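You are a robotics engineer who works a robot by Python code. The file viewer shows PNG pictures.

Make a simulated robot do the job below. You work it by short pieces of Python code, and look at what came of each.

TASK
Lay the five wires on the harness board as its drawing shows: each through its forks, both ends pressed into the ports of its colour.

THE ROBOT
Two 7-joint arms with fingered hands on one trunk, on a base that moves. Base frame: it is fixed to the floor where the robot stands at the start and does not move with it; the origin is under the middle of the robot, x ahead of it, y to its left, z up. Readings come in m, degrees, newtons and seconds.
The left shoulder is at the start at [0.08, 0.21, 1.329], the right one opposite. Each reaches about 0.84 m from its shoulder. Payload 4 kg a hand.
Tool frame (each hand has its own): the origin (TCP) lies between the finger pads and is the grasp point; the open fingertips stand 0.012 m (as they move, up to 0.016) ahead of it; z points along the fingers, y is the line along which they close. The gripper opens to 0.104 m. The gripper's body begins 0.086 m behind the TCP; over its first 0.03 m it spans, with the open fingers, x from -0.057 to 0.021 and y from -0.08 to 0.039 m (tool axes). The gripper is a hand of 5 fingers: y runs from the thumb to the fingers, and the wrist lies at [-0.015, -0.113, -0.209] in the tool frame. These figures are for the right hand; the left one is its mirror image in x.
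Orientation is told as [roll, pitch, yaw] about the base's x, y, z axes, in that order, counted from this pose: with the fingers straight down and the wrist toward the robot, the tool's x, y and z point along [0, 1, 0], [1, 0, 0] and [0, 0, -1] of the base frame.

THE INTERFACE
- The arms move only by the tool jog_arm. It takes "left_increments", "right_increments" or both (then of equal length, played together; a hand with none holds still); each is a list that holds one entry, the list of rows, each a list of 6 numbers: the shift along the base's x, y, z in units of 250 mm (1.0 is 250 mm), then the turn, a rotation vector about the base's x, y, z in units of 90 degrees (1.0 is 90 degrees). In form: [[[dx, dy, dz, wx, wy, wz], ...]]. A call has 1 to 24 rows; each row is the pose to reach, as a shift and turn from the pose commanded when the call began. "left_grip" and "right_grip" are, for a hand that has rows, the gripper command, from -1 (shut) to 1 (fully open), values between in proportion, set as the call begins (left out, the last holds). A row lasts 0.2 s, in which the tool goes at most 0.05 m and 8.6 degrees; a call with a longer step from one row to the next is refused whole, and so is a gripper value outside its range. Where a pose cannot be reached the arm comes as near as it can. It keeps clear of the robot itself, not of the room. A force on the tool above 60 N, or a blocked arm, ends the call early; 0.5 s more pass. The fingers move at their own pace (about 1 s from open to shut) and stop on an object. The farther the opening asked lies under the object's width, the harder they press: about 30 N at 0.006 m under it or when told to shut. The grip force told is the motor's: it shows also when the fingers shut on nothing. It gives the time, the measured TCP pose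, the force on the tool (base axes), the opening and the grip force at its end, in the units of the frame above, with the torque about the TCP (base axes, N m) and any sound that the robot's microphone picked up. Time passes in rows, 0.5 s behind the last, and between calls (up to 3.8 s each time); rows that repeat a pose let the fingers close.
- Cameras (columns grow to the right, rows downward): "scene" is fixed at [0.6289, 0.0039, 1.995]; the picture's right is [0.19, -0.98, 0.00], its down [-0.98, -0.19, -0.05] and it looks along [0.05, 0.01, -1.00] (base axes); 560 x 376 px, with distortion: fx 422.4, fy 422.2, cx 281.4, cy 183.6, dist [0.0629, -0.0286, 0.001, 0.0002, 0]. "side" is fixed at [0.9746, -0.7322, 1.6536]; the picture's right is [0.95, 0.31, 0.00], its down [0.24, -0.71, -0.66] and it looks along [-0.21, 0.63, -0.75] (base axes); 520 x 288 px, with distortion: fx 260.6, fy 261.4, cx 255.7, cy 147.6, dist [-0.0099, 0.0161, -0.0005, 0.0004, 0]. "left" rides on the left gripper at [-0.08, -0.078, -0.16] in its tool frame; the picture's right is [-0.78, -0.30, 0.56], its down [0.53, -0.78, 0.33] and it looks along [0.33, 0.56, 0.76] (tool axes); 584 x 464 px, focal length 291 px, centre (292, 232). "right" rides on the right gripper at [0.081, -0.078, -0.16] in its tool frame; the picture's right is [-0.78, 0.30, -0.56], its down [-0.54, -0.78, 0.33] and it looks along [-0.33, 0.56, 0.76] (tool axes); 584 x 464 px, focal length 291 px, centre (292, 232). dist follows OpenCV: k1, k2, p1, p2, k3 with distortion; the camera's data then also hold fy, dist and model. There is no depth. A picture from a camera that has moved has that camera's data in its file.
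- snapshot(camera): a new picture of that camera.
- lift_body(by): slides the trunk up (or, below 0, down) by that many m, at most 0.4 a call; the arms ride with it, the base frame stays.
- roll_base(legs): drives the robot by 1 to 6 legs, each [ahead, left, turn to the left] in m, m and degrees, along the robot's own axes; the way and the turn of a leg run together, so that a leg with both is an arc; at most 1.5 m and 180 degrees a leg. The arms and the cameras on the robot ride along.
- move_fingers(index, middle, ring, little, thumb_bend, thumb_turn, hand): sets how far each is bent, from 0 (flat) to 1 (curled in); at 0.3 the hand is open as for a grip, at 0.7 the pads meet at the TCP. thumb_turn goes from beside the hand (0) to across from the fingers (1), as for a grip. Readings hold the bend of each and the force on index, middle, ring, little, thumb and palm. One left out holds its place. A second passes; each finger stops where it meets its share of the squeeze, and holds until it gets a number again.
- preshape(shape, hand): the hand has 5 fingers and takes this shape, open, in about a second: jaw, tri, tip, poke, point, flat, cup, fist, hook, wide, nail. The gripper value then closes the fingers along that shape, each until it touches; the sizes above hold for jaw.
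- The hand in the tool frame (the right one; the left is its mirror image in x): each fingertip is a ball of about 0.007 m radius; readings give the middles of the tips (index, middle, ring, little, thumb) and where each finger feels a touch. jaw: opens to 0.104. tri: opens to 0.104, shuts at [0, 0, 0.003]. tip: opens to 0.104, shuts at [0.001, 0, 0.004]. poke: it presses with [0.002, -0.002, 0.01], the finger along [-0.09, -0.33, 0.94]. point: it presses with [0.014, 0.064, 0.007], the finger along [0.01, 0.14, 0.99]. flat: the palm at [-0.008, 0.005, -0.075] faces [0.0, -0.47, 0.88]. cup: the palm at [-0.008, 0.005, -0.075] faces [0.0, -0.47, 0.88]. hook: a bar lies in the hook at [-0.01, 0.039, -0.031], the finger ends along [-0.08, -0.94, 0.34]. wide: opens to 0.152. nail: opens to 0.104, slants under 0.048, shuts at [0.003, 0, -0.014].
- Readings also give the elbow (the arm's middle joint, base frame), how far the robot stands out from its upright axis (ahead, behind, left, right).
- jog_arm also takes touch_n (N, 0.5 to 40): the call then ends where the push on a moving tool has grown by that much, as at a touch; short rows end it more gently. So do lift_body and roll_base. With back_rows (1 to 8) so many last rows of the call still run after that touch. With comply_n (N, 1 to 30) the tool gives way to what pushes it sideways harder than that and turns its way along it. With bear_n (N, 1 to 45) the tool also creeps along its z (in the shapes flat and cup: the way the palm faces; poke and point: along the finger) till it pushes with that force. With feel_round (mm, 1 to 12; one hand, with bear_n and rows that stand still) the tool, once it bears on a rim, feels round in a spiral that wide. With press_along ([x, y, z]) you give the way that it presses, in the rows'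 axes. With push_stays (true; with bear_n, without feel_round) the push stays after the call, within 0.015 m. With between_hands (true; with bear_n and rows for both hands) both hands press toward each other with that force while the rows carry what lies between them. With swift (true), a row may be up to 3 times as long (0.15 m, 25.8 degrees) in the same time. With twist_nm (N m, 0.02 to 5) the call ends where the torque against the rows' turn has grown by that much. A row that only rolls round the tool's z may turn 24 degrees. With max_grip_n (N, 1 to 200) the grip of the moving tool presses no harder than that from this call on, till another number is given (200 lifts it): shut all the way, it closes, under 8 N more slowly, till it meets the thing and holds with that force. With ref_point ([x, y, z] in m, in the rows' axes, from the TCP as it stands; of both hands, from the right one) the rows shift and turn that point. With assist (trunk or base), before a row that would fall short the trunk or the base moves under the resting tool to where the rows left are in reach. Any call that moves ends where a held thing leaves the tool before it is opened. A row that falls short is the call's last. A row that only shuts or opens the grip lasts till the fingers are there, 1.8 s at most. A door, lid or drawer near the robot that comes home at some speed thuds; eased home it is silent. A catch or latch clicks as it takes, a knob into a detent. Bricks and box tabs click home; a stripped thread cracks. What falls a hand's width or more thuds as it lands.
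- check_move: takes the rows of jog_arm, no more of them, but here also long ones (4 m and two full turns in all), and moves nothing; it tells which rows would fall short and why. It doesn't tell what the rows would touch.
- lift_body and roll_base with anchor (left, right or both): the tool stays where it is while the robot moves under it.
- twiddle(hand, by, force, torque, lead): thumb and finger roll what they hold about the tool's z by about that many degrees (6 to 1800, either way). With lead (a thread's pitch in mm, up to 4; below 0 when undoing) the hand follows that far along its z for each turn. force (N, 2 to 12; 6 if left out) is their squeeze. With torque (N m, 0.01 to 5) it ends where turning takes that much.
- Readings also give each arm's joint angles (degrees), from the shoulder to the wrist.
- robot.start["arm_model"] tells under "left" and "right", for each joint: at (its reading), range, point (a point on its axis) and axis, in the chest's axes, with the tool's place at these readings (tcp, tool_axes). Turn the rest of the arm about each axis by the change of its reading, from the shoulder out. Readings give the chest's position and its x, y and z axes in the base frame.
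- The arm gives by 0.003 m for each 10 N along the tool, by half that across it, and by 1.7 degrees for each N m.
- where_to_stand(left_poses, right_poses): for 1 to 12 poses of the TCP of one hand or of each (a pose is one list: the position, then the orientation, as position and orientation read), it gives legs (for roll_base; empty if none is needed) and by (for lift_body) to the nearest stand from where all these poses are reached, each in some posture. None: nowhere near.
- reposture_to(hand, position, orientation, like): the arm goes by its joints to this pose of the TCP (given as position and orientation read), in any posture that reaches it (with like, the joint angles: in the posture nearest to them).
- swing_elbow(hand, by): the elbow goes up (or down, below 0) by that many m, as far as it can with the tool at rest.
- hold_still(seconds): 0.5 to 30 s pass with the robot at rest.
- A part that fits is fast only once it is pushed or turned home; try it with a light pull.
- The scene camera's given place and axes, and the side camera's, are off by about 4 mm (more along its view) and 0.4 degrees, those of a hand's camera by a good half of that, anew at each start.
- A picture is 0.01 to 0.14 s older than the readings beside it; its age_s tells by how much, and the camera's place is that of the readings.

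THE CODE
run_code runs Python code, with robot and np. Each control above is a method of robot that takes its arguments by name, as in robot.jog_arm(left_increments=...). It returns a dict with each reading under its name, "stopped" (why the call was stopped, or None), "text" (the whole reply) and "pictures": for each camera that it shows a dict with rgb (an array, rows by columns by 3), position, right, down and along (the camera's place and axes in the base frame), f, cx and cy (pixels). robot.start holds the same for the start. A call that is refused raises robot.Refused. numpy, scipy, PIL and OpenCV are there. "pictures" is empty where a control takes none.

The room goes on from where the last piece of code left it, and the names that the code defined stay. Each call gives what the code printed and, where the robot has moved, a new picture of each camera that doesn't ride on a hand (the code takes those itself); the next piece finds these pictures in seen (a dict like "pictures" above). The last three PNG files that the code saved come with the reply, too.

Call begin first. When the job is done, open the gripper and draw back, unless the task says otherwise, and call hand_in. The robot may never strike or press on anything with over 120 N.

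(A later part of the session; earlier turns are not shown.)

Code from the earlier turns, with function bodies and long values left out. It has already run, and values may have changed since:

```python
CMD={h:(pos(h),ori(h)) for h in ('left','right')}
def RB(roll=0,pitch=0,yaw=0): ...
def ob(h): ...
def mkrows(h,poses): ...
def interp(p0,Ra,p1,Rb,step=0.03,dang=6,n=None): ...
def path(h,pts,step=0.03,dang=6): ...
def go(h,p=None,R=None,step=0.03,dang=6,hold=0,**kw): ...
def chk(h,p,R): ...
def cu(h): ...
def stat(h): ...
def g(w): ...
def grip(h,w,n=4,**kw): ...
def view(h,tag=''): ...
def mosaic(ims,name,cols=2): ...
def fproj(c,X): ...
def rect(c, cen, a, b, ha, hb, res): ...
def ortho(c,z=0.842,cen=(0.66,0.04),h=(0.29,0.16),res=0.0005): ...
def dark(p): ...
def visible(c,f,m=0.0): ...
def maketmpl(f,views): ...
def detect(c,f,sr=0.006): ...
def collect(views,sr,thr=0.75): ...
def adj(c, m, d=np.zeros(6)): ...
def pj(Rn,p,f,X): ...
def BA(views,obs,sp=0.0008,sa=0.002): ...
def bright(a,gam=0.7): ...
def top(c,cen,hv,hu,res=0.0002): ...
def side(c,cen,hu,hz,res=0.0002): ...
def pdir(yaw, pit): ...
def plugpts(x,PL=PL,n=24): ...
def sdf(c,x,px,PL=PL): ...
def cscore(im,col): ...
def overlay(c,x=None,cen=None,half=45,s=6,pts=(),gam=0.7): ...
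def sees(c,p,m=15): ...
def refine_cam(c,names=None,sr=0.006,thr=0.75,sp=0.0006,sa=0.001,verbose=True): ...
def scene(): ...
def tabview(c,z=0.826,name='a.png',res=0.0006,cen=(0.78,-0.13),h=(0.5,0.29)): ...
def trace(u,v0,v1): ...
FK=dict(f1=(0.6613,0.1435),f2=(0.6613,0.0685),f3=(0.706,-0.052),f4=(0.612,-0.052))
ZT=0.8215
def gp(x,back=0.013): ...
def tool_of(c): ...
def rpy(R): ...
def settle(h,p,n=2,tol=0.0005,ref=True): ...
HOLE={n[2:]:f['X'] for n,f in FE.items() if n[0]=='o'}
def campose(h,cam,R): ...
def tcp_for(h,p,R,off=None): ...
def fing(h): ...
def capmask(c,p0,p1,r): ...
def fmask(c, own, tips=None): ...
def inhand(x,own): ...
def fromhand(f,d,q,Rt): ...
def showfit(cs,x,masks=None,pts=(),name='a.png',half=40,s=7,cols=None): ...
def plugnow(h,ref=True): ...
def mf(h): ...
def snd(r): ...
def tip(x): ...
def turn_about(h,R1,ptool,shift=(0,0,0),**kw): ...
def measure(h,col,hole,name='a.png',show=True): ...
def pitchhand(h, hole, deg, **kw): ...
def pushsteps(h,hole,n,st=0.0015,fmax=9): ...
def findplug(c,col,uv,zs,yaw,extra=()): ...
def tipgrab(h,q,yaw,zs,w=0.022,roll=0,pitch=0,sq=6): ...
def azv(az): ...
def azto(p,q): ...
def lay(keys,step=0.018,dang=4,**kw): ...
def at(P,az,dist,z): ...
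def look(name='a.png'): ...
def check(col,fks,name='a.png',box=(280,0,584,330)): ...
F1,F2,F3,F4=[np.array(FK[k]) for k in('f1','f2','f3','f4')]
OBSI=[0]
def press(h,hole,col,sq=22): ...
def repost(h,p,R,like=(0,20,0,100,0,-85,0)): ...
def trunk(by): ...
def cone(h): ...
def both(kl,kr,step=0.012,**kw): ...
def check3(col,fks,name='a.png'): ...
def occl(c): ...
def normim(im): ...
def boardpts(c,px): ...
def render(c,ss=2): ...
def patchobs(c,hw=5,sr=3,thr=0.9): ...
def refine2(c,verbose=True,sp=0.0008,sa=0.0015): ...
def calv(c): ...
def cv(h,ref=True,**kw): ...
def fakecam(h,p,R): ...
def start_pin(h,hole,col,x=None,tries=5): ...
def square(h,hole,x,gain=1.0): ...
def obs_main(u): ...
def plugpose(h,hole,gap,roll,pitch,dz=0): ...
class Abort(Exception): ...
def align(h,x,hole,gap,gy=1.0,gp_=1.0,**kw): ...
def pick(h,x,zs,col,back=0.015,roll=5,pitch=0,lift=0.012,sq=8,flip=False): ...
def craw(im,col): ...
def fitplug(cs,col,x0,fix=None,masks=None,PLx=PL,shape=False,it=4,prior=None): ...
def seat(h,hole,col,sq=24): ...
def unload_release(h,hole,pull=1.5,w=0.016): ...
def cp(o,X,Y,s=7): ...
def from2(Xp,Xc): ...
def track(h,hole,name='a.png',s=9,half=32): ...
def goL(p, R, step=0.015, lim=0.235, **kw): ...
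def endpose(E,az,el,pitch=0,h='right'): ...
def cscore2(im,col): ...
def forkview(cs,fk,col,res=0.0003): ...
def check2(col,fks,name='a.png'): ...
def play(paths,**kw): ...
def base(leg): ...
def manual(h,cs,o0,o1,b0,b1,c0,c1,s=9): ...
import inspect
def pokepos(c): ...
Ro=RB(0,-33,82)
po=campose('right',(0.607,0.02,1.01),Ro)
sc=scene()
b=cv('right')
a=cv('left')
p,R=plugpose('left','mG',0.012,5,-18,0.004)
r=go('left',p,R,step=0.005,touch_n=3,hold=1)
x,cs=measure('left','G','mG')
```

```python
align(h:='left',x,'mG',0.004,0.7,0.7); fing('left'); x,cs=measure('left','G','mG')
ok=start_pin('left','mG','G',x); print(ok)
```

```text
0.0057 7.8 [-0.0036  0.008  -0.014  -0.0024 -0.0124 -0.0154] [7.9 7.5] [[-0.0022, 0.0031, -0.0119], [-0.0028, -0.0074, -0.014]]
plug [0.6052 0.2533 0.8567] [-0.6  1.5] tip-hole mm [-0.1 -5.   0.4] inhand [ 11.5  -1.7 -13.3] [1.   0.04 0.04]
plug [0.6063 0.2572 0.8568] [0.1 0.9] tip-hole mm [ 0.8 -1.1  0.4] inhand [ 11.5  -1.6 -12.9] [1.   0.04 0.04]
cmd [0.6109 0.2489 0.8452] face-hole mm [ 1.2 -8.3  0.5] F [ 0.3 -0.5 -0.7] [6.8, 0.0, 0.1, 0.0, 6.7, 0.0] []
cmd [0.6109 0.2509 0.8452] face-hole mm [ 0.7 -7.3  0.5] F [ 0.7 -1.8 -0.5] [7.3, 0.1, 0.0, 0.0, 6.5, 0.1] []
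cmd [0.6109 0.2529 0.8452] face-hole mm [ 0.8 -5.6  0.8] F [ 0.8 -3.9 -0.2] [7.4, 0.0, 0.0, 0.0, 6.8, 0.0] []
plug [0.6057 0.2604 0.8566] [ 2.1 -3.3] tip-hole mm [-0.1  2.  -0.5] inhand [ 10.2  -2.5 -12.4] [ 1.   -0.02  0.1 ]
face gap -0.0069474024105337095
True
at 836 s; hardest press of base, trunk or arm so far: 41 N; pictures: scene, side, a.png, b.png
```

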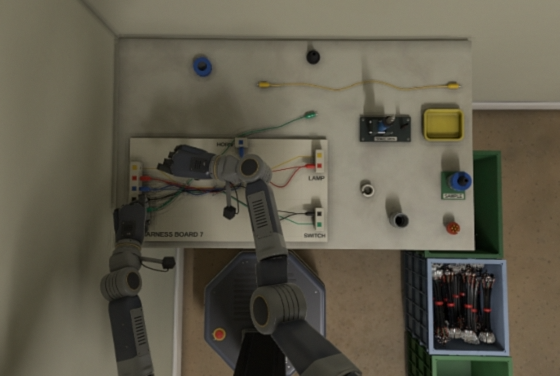

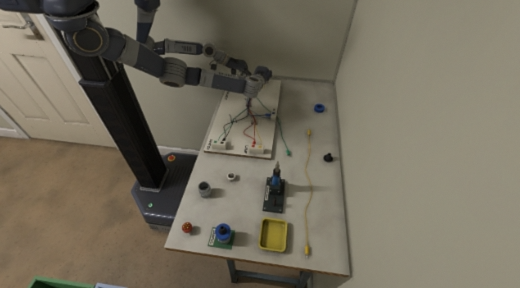

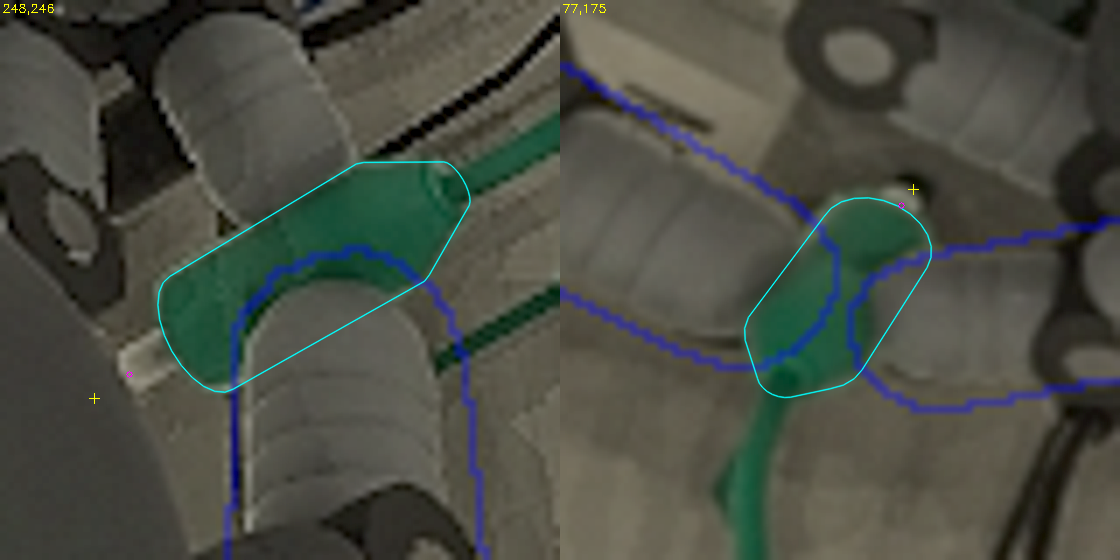

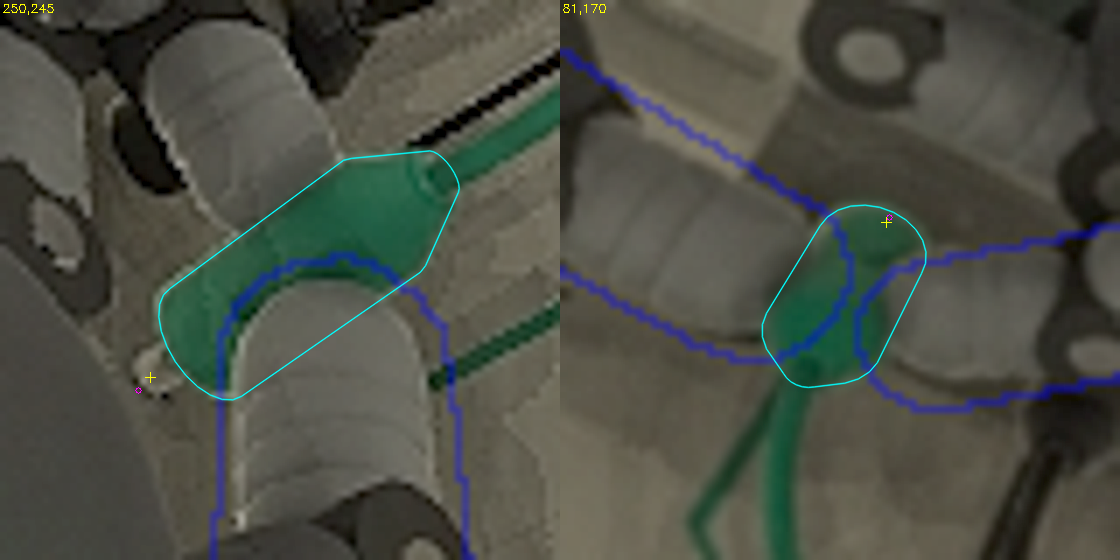

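```python
ok=seat('left','mG','G'); print(ok); stat('left')
```

```text
0.0052 25.1 [-0.0037  0.008  -0.0134 -0.0025 -0.0109 -0.0156] [21.  20.7] [[-0.0021, 0.0045, -0.0114], [-0.0032, -0.0076, -0.0147]]
plug [0.6056 0.2606 0.8572] [ 2.2 -5.4] tip-hole mm [-0.2  2.2 -0.2] inhand [ 10.2  -2.1 -13.3] [ 0.99 -0.03  0.13]
squared [-0.9 -3.3  0.4] []
cmd [0.6105 0.2566 0.8441] face-hole mm [ 0.1 -5.9  0.2] F [-0.8 -5.1  1.1] [24.3, 0.1, 0.1, 0.1, 22.6, 0.0] []
plug [0.6055 0.2614 0.8565] [ 0.6 -1.8] tip-hole mm [-0.   3.  -0.4] inhand [ 10.1  -2.2 -13.1] [ 0.99 -0.04  0.14]
cmd [0.6105 0.2596 0.8441] face-hole mm [ 0.1 -4.5 -0.1] F [-1.3 -8.6  0.1] [26.2, 0.0, 0.0, 0.0, 23.0, 0.1] []
plug [0.6053 0.2623 0.8565] [ 1. -2.] tip-hole mm [-0.3  4.  -0.3] inhand [  9.6  -2.4 -13.2] [ 0.99 -0.04  0.14]
cmd [0.6105 0.2626 0.8441] face-hole mm [ 0.1 -3.6  0.2] F [ -0.9 -12.1   1.2] [26.3, 0.0, 0.0, 0.0, 22.9, 0.0] []
plug [0.6055 0.2632 0.8566] [ 1.  -2.8] tip-hole mm [-0.1  4.9 -0.4] inhand [  9.1  -2.6 -13.1] [ 0.99 -0.05  0.15]
cmd [0.6105 0.2656 0.8441] face-hole mm [ 0.1 -0.2  0.2] F [ -1.  -10.6   1.2] [27.2, 0.0, 0.0, 0.1, 23.0, 0.0] ['heard: snap']
   0.0046 23.3 [-0.0037  0.008  -0.0134 -0.0044 -0.0124 -0.0162] [27.2 23. ] [[-0.0029, 0.0038, -0.0136], [-0.0046, -0.0068, -0.0148]]
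plug [0.6055 0.2671 0.8565] [ 0.7 -3.8] tip-hole mm [ 0.   8.7 -0.6] inhand [  8.9  -2.6 -12.9] [ 0.98 -0.05  0.17]
True
left uvz [0.6106 0.2603 0.8441] cmd [0.6105 0.2656 0.8441] rpy [  6.5 -18.   -0.9] F [ -1.7 -10.    1.2] open 0.0046 gf 23.3 elbow [0.147 0.18  1.041] J [-13.7, -18.2, 28.9, 96.4, 27.7, -26.8, -30.5]
at 841 s; hardest press of base, trunk or arm so far: 41 N; pictures: scene, side, a.png
```

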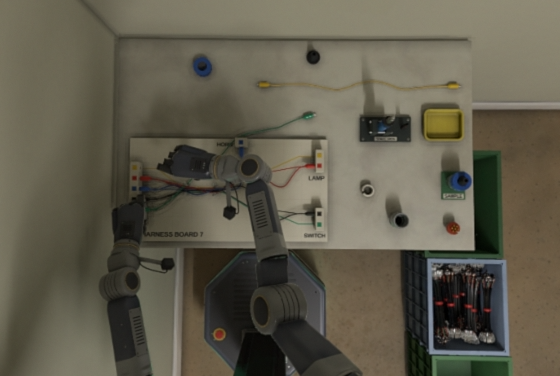

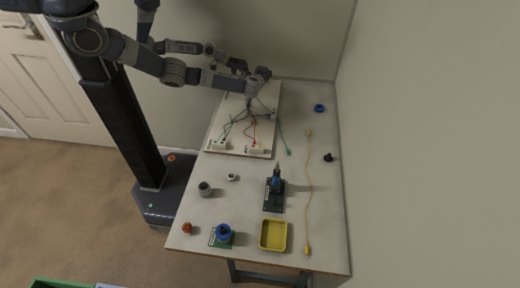

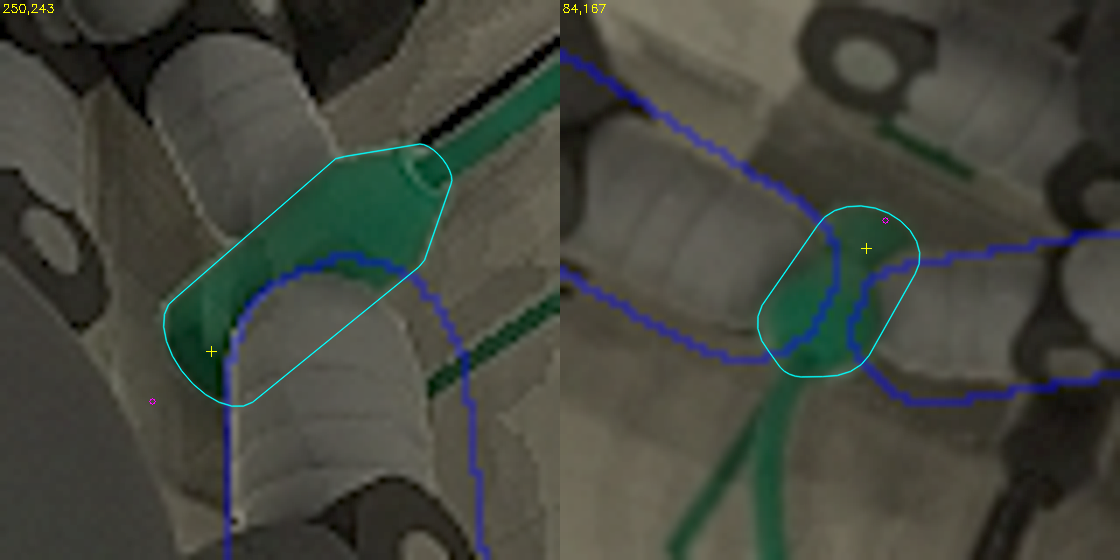

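```python
unload_release('left','mG')
goL(cu('left')+[0.02,-0.01,0.04],CMD['left'][1],step=0.012)
go('right',[0.72,0.0,1.0],RB(0,-20,50),step=0.02)
go('right',[0.80,-0.18,0.98],RB(0,0,10),step=0.025)
goL([0.70,0.20,0.97],RB(0,-5,-10),step=0.015); grip('left',0.021,n=3)
base([0.078,0.02,0])
go('right',[0.865,-0.185,0.885],RB(-5,0,15),step=0.015,touch_n=4,hold=1)
b=cv('right'); sc=scene()
mosaic([bright(b['rgb']),tabview(sc,name=None,cen=(0.76,0.0),h=(0.35,0.22),res=0.001)],'a.png'); stat('right')
```

```text
back [-1.  -5.5  0.5] []
 back [-0.8 -0.4 -0.6] []
 back [-0.8  2.6 -1.1] []
   0.0164 0.0 [-0.0033  0.015  -0.0138 -0.0019 -0.0163 -0.015 ] [0.2 0. ] [[-0.0023, 0.004, -0.0124], [-0.0022, -0.0068, -0.015]]
[-0.6  0.4 -0.1] []
base [ 0.2534 -0.026   0.    ] 10.5
left uvz [0.6998 0.1999 0.9713] cmd [0.6998 0.1999 0.9713] rpy [ 0.  -5.  -9.8] F [ 0.7  0.6 -0.6] open 0.0204 gf 0.1 elbow [0.317 0.178 1.015] J [-10.1, 0.9, 23.5, 115.8, 15.5, -77.4, -21.4]
right uvz [ 0.8    -0.1786  0.9813] cmd [ 0.8    -0.1786  0.9813] rpy [-0.2  0.2 10. ] F [-0.4  0.3 -0.2] open 0.0208 gf 0.2 elbow [ 0.441 -0.097  1.073] J [-47.9, 37.2, 62.6, 94.7, -15.8, -78.1, -31.0]
refine2 right 27 0 med px 0.07 shift mm [-0.1  0.5  0.4] deg [ 0.    0.   -0.07]
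right uvz [ 0.8622 -0.1853  0.8828] cmd [ 0.865 -0.185  0.885] rpy [-4.9  0.1 15.1] F [-0.4  0.2  0.9] open 0.0208 gf 0.1 elbow [ 0.465 -0.118  1.08 ] J [-37.1, 38.3, 59.7, 68.5, -14.7, -56.7, -38.2]
at 866 s; hardest press of base, trunk or arm so far: 41 N; pictures: scene, side, a.png
```

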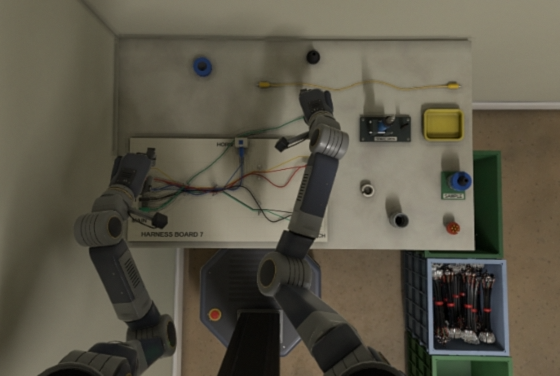

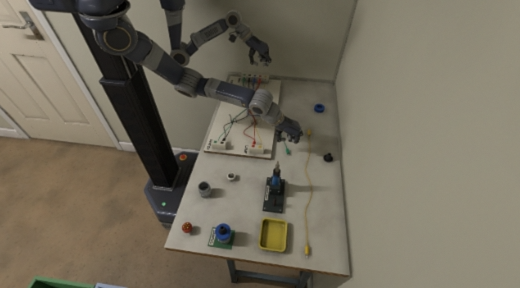

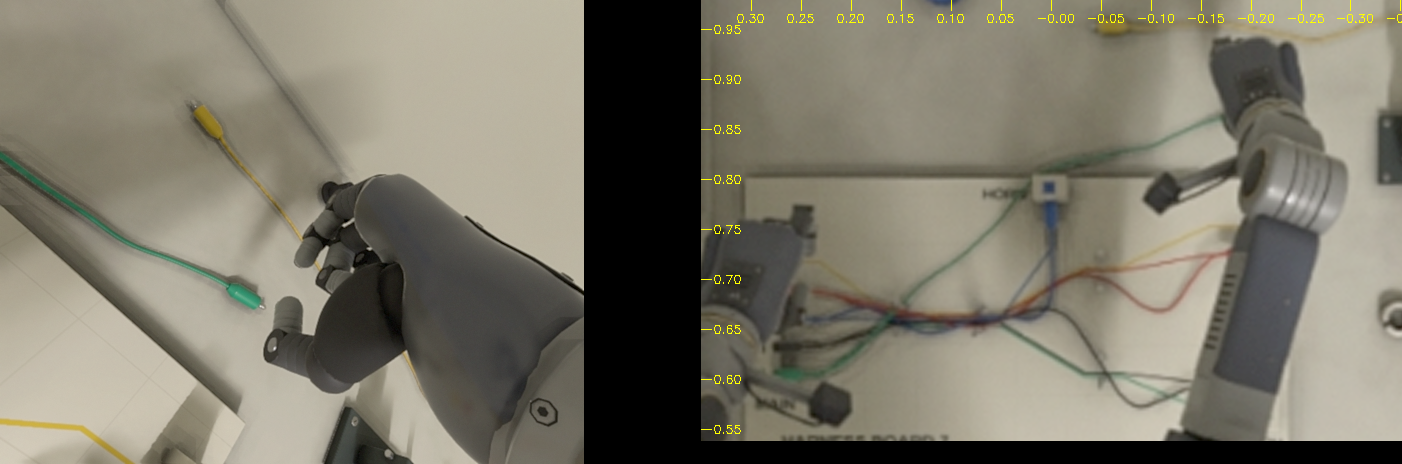

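```python
x=findplug(b,'G',(259,303),ZT,195); o=overlay(b,x,half=40,s=5)
ims=pick('right',x,ZT,'G'); mosaic([o]+ims,'a.png',3); print(cone('right')); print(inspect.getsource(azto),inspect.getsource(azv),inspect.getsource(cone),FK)
```

```text
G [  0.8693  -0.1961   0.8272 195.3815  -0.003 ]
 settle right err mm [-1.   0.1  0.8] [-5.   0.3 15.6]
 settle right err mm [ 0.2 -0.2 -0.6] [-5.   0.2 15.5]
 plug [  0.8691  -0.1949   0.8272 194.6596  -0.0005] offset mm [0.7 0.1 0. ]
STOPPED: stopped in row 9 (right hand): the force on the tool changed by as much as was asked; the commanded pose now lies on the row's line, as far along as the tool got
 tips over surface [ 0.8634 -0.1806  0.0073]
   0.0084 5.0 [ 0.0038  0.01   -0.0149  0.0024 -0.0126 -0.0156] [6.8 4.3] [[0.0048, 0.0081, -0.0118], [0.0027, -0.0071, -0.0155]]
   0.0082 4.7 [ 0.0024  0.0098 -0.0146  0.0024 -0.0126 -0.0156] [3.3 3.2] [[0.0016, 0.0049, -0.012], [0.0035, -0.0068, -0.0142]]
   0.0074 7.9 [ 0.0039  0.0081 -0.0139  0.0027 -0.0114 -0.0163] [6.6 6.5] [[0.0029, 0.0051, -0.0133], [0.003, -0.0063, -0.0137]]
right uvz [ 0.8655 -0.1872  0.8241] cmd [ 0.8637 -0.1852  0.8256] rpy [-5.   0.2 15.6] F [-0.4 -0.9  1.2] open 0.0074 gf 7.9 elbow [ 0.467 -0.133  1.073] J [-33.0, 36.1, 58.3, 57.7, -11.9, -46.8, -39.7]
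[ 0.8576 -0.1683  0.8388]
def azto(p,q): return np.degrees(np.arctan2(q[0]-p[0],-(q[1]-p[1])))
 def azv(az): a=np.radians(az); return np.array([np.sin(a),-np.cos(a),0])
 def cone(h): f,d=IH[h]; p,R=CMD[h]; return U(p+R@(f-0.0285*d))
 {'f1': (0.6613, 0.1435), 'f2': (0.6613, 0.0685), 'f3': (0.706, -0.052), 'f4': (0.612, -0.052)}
at 877 s; hardest press of base, trunk or arm so far: 41 N; pictures: scene, side, a.png
```

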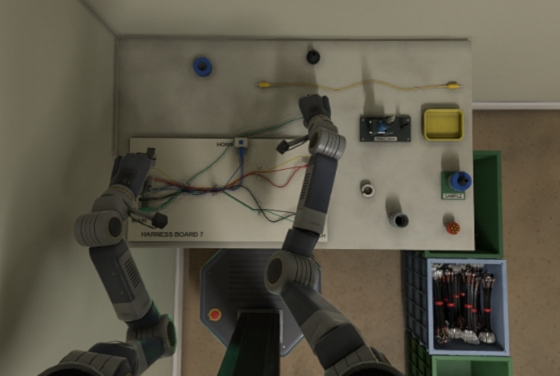

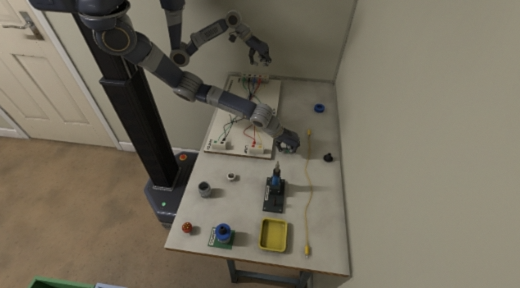

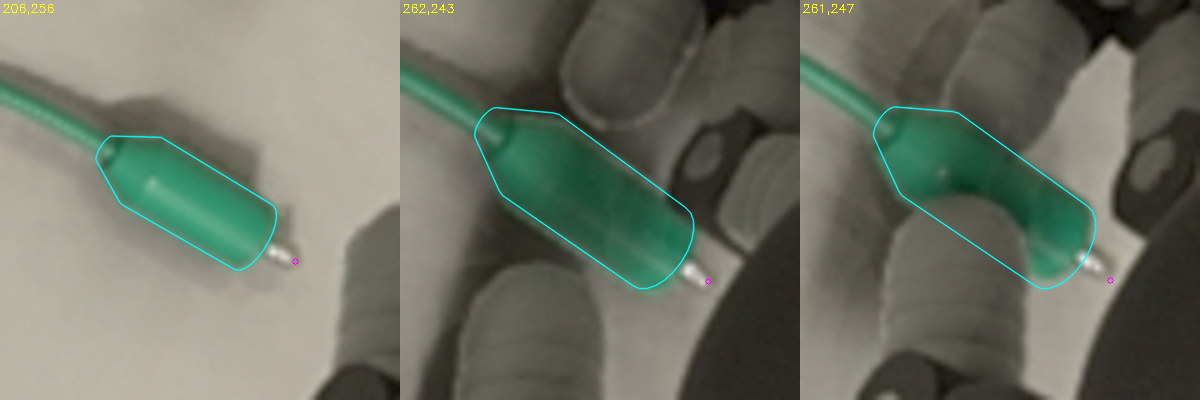

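```python
OO=[((0.668,0.20,0.94),RB(0,-20,-18)),((0.745,0.17,0.95),RB(-8,0,-30))]
goL([0.665,0.215,0.96],RB(0,-15,-15),step=0.015); stat('left')
A=HOLE['mG']-[0,0.029,0]; az=azto(A,F1); print(az,F1)
r=lay([(at(A,33,0.470,0.90),20,8),(at(A,33,0.452,0.98),25,18),(at(A,33,0.417,1.08),28,30),(at(A,32,0.355,1.18),30,40)],touch_n=3); print(r['stopped']); fing('right'); stat('right')
a,b=check3('G',['f1'])
```

```text
left uvz [0.6651 0.2152 0.9596] cmd [0.665 0.215 0.96 ] rpy [ -0.  -15.  -14.8] F [0.3 0.5 0.2] open 0.0204 gf 0.2 elbow [0.244 0.182 1.031] J [-5.8, -14.4, 27.7, 118.8, 36.9, -62.7, -37.6]
30.507819886837854 [0.6613 0.1435]
None
   0.0069 7.6 [ 0.0039  0.0081 -0.0139  0.0029 -0.0136 -0.0149] [7.1 6.8] [[0.0018, 0.0046, -0.0103], [0.0031, -0.0082, -0.0129]]
right uvz [ 0.8058 -0.0832  1.1806] cmd [ 0.8058 -0.0813  1.1815] rpy [-44.9  -0.1  30. ] F [ 0.2 -0.1  0.5] open 0.0069 gf 7.6 elbow [ 0.441 -0.046  1.114] J [-58.2, 50.2, 31.4, 95.9, -54.3, -82.8, -42.7]
at 894 s; hardest press of base, trunk or arm so far: 41 N; pictures: scene, side, a.png
```

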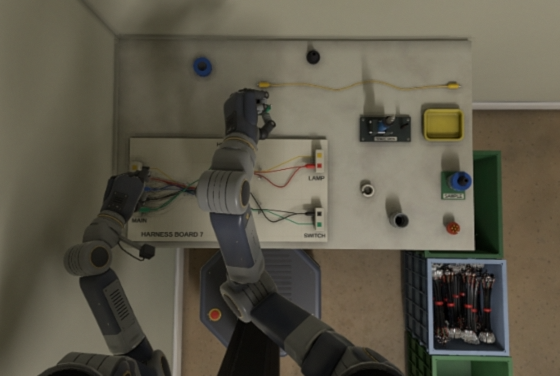

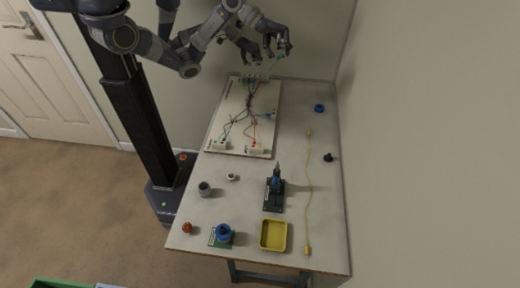

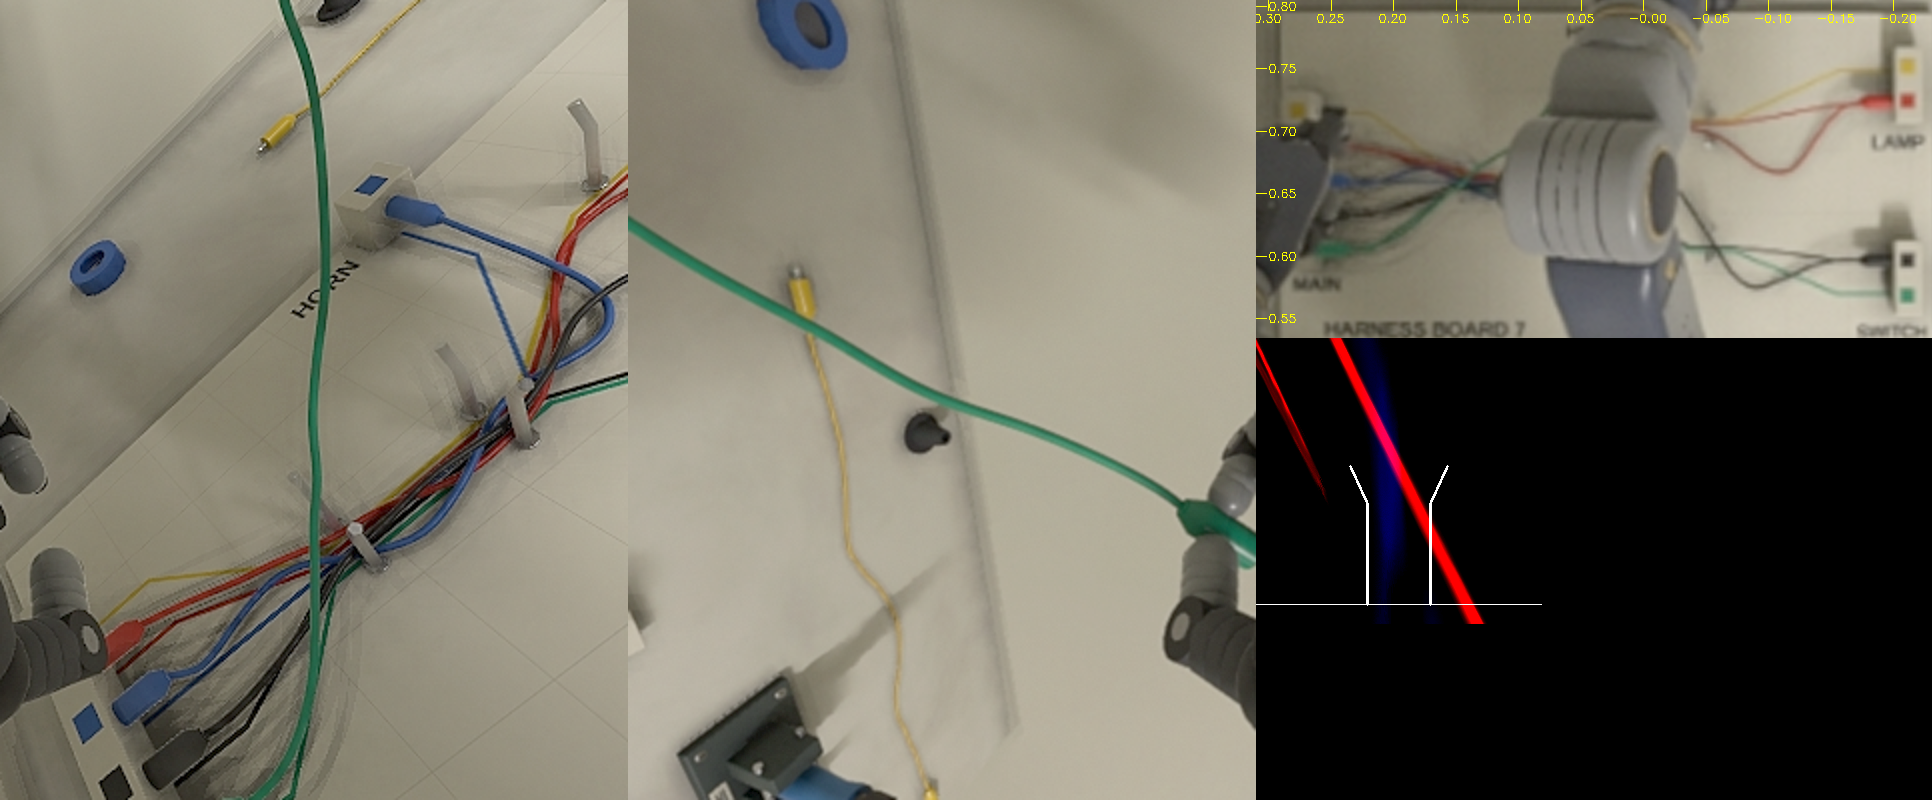

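```python
r=lay([(at(A,30,0.335,1.17),29,42),(at(A,29,0.318,1.16),28,44)],step=0.01); fing('right')
a,b=check3('G',['f1'])
```

```text
0.0069 8.2 [ 0.0039  0.0081 -0.0139  0.0029 -0.0136 -0.0149] [7.  6.8] [[0.002, 0.0042, -0.0111], [0.0035, -0.0083, -0.0132]]
at 896 s; hardest press of base, trunk or arm so far: 41 N; pictures: scene, side, a.png
```

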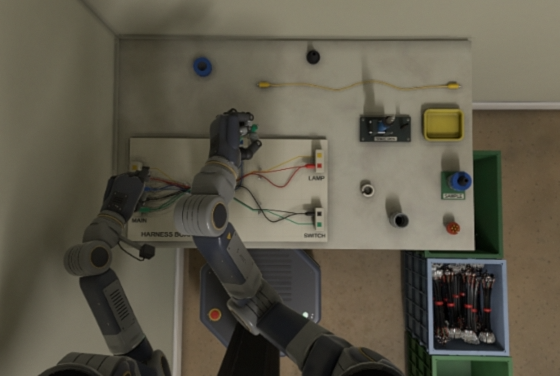

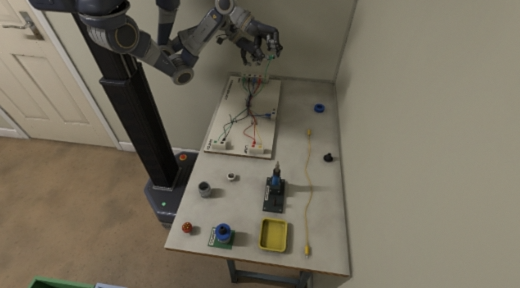

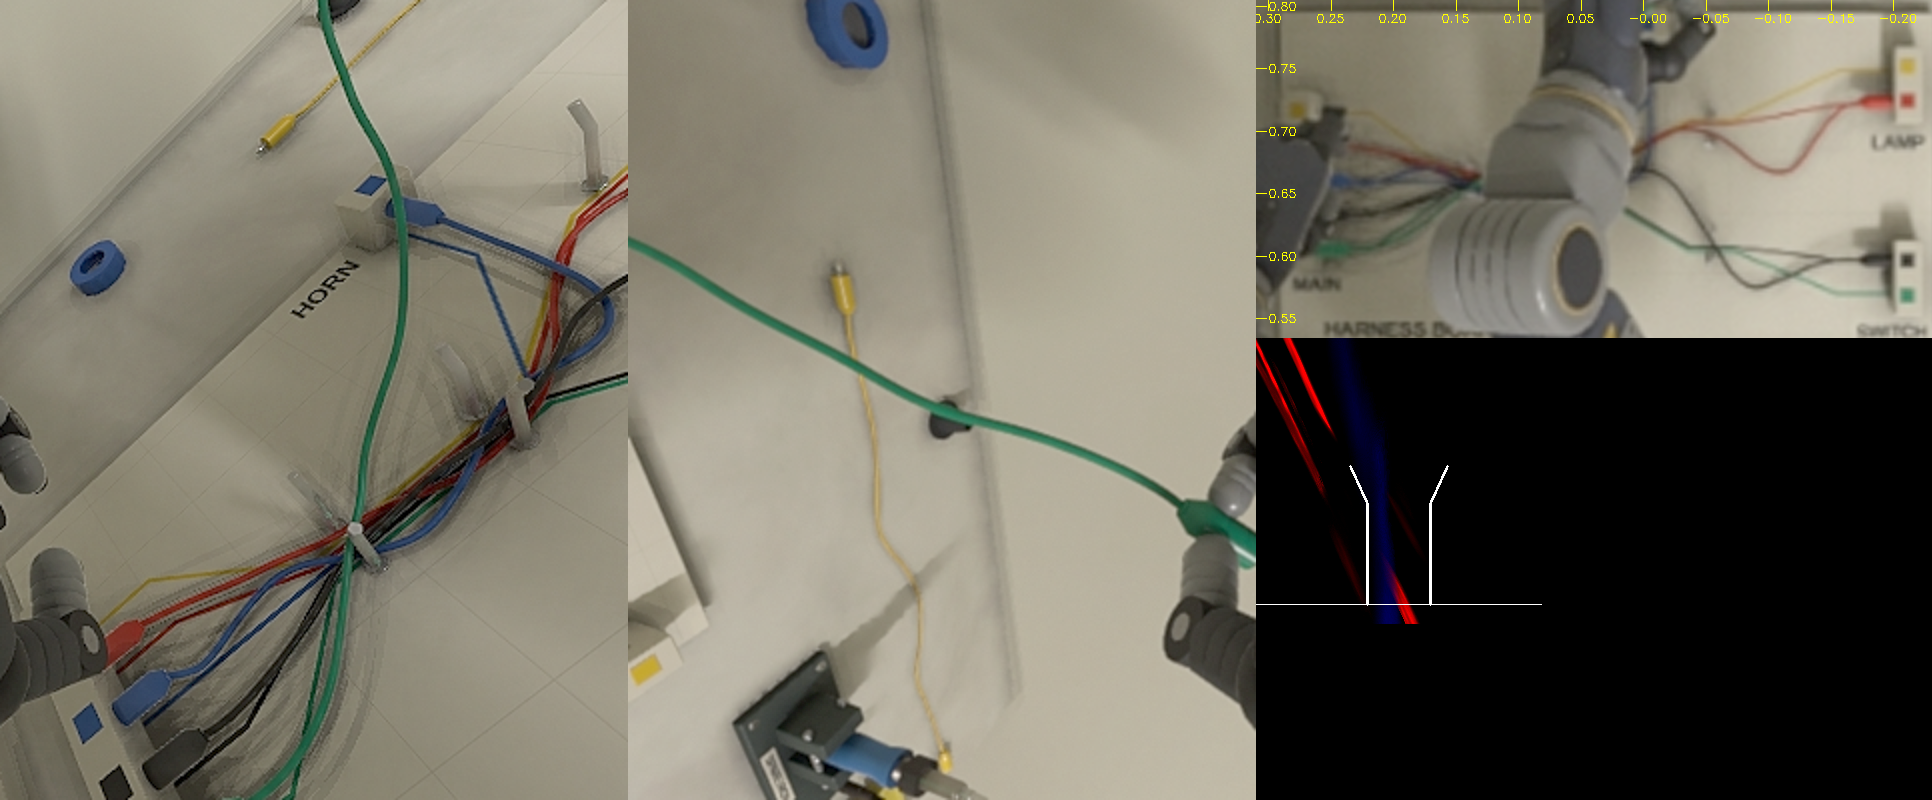

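```python
r=lay([(at(F1,12,0.212,1.160),12,44)],step=0.012); fing('right'); stat('right')
goL(*OO[0],step=0.02); OBSI[0]=0
a,b=check2('G',['f1','f2'])
```

```text
0.0069 8.1 [ 0.0039  0.0081 -0.0139  0.0029 -0.0136 -0.0149] [7.2 6.7] [[0.0018, 0.0046, -0.0105], [0.003, -0.0078, -0.0122]]
right uvz [ 0.7123 -0.0861  1.1611] cmd [ 0.7113 -0.0852  1.163 ] rpy [-48.9  -0.4  12. ] F [ 0.2 -0.8 -0.2] open 0.0069 gf 8.1 elbow [ 0.389 -0.056  1.086] J [-69.8, 42.4, 27.5, 99.1, -75.6, -95.2, -22.8]
at 901 s; hardest press of base, trunk or arm so far: 41 N; pictures: scene, side, a.png
```

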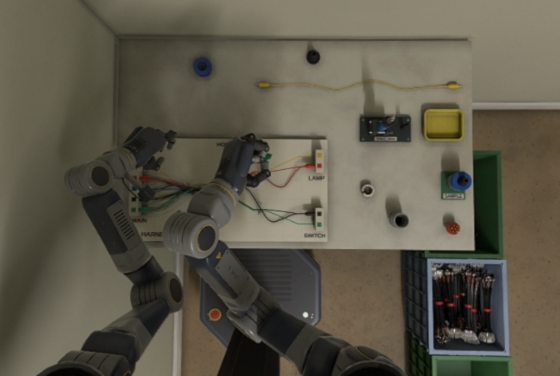

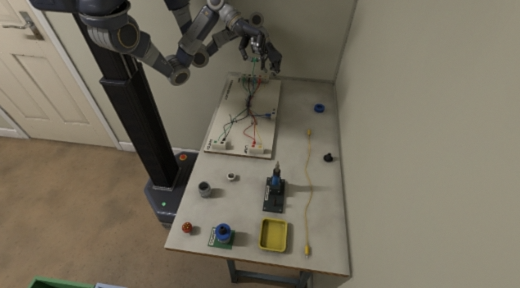

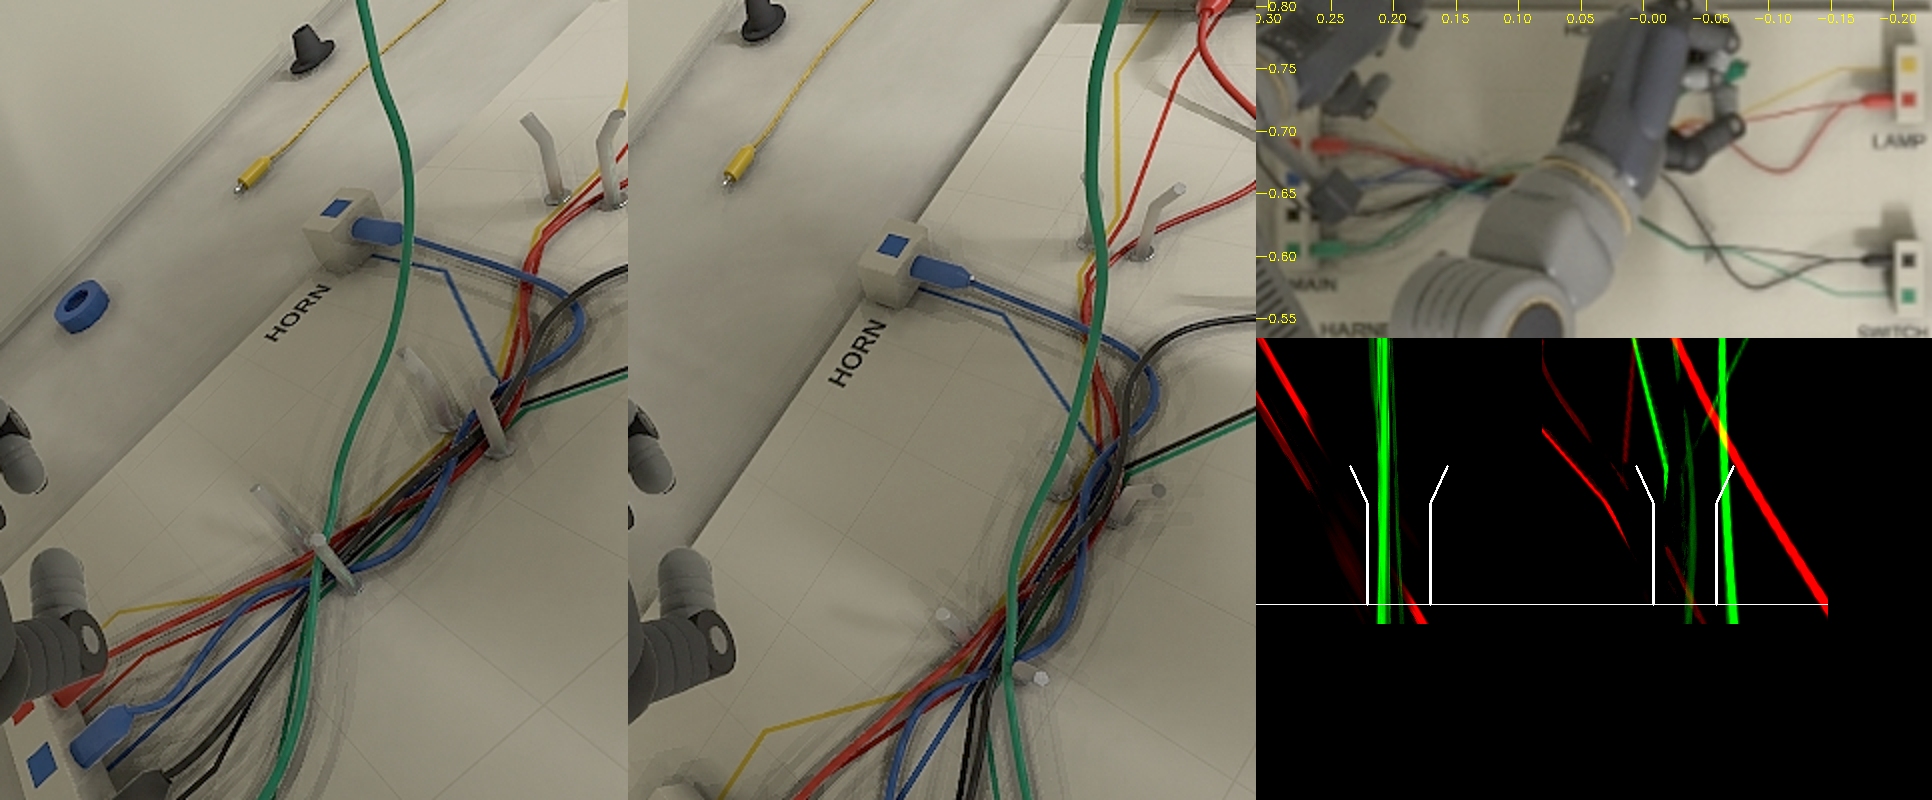

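```python
r=lay([(at(F1,0,0.214,1.159),0,42)],step=0.012); fing('right'); stat('right')
a,b=check2('G',['f1','f2'])
```

```text
0.0066 7.5 [ 0.0039  0.0081 -0.0139  0.0016 -0.0132 -0.0144] [7.  6.7] [[0.0022, 0.004, -0.0108], [0.0022, -0.0065, -0.012]]
right uvz [ 0.6646 -0.0926  1.1592] cmd [ 0.6626 -0.0927  1.1612] rpy [-47.2  -0.2  -0.2] F [0.  0.  0.5] open 0.0066 gf 7.5 elbow [ 0.376 -0.054  1.087] J [-74.1, 42.9, 27.7, 98.9, -85.0, -104.9, -14.9]
at 906 s; hardest press of base, trunk or arm so far: 41 N; pictures: scene, side, a.png
```

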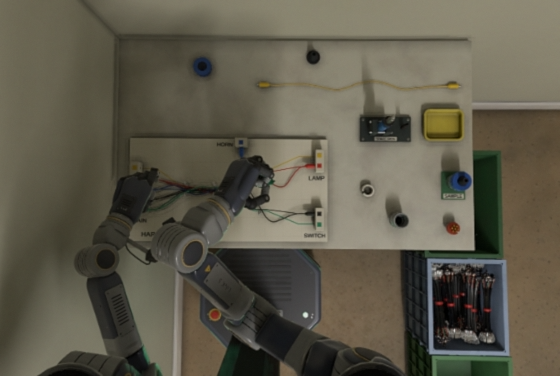

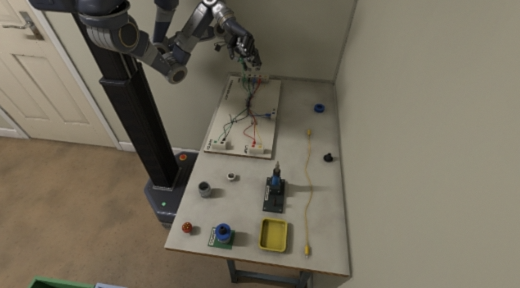

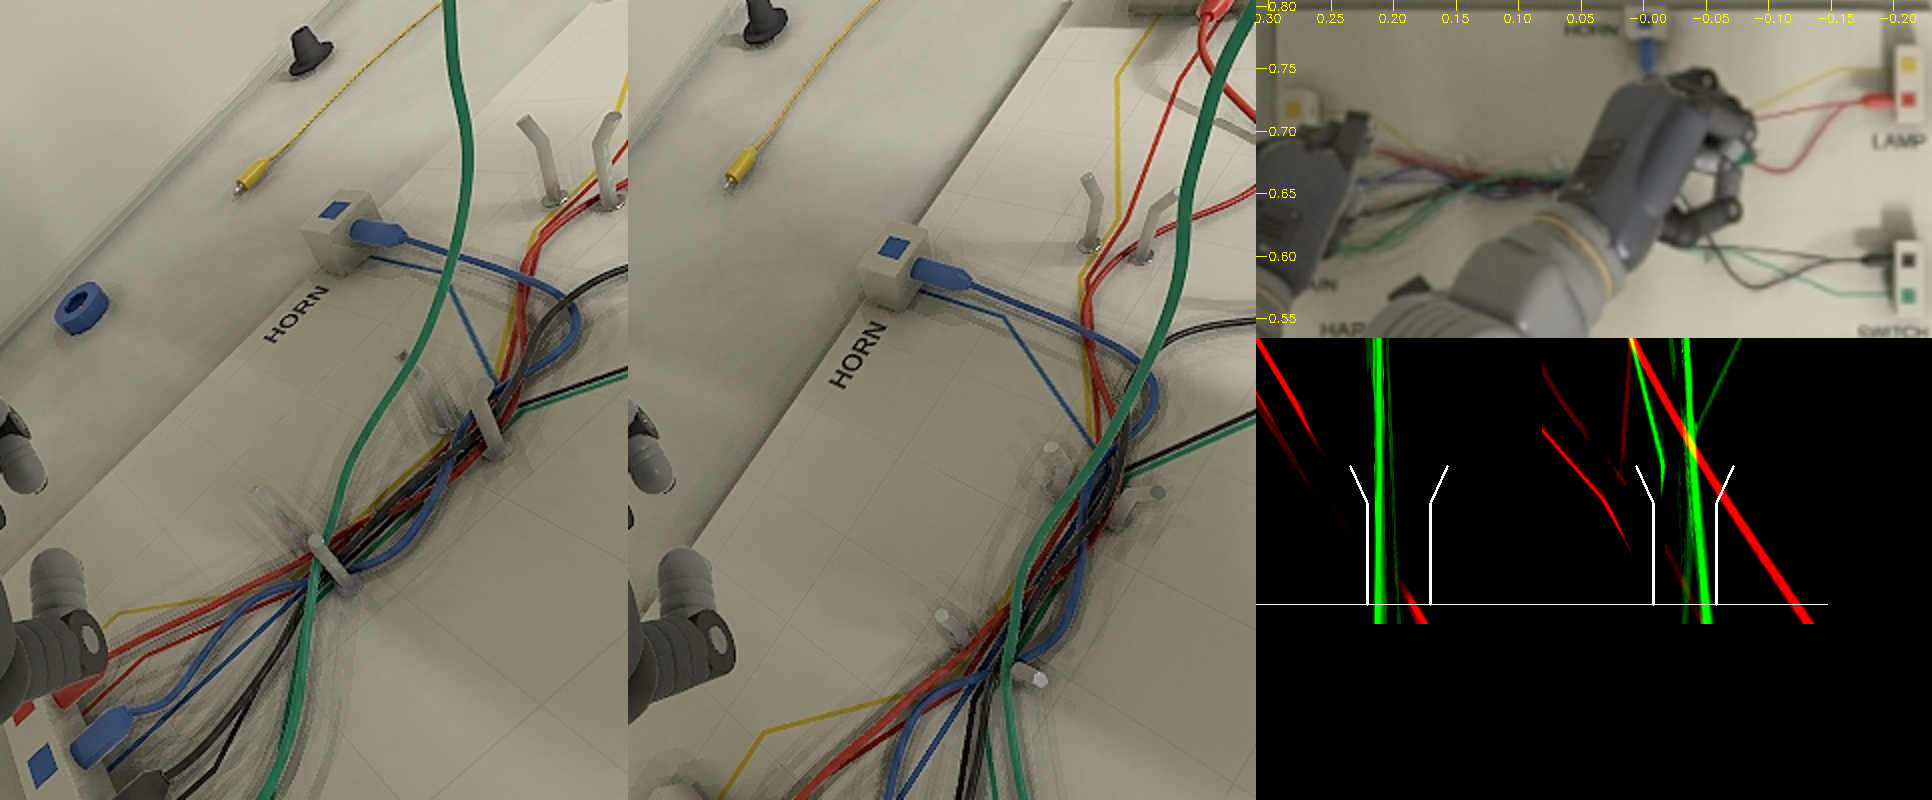

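```python
r=lay([(at(F1,0,0.235,1.13),0,40),(at(F1,0,0.255,1.10),0,36)],step=0.01); fing('right'); stat('right')
a,b=check2('G',['f1','f2'])
```

```text
0.0065 8.3 [ 0.0039  0.0081 -0.0139  0.0016 -0.0132 -0.0144] [6.8 6.3] [[0.0011, 0.0038, -0.0112], [0.0019, -0.0071, -0.0129]]
right uvz [ 0.6667 -0.1349  1.0979] cmd [ 0.6626 -0.1338  1.0999] rpy [-41.   -0.2  -0.2] F [-0.2 -0.8  0. ] open 0.0065 gf 8.3 elbow [ 0.358 -0.101  1.053] J [-75.3, 31.1, 35.3, 108.0, -73.1, -100.8, -9.8]
at 911 s; hardest press of base, trunk or arm so far: 41 N; pictures: scene, side, a.png
```

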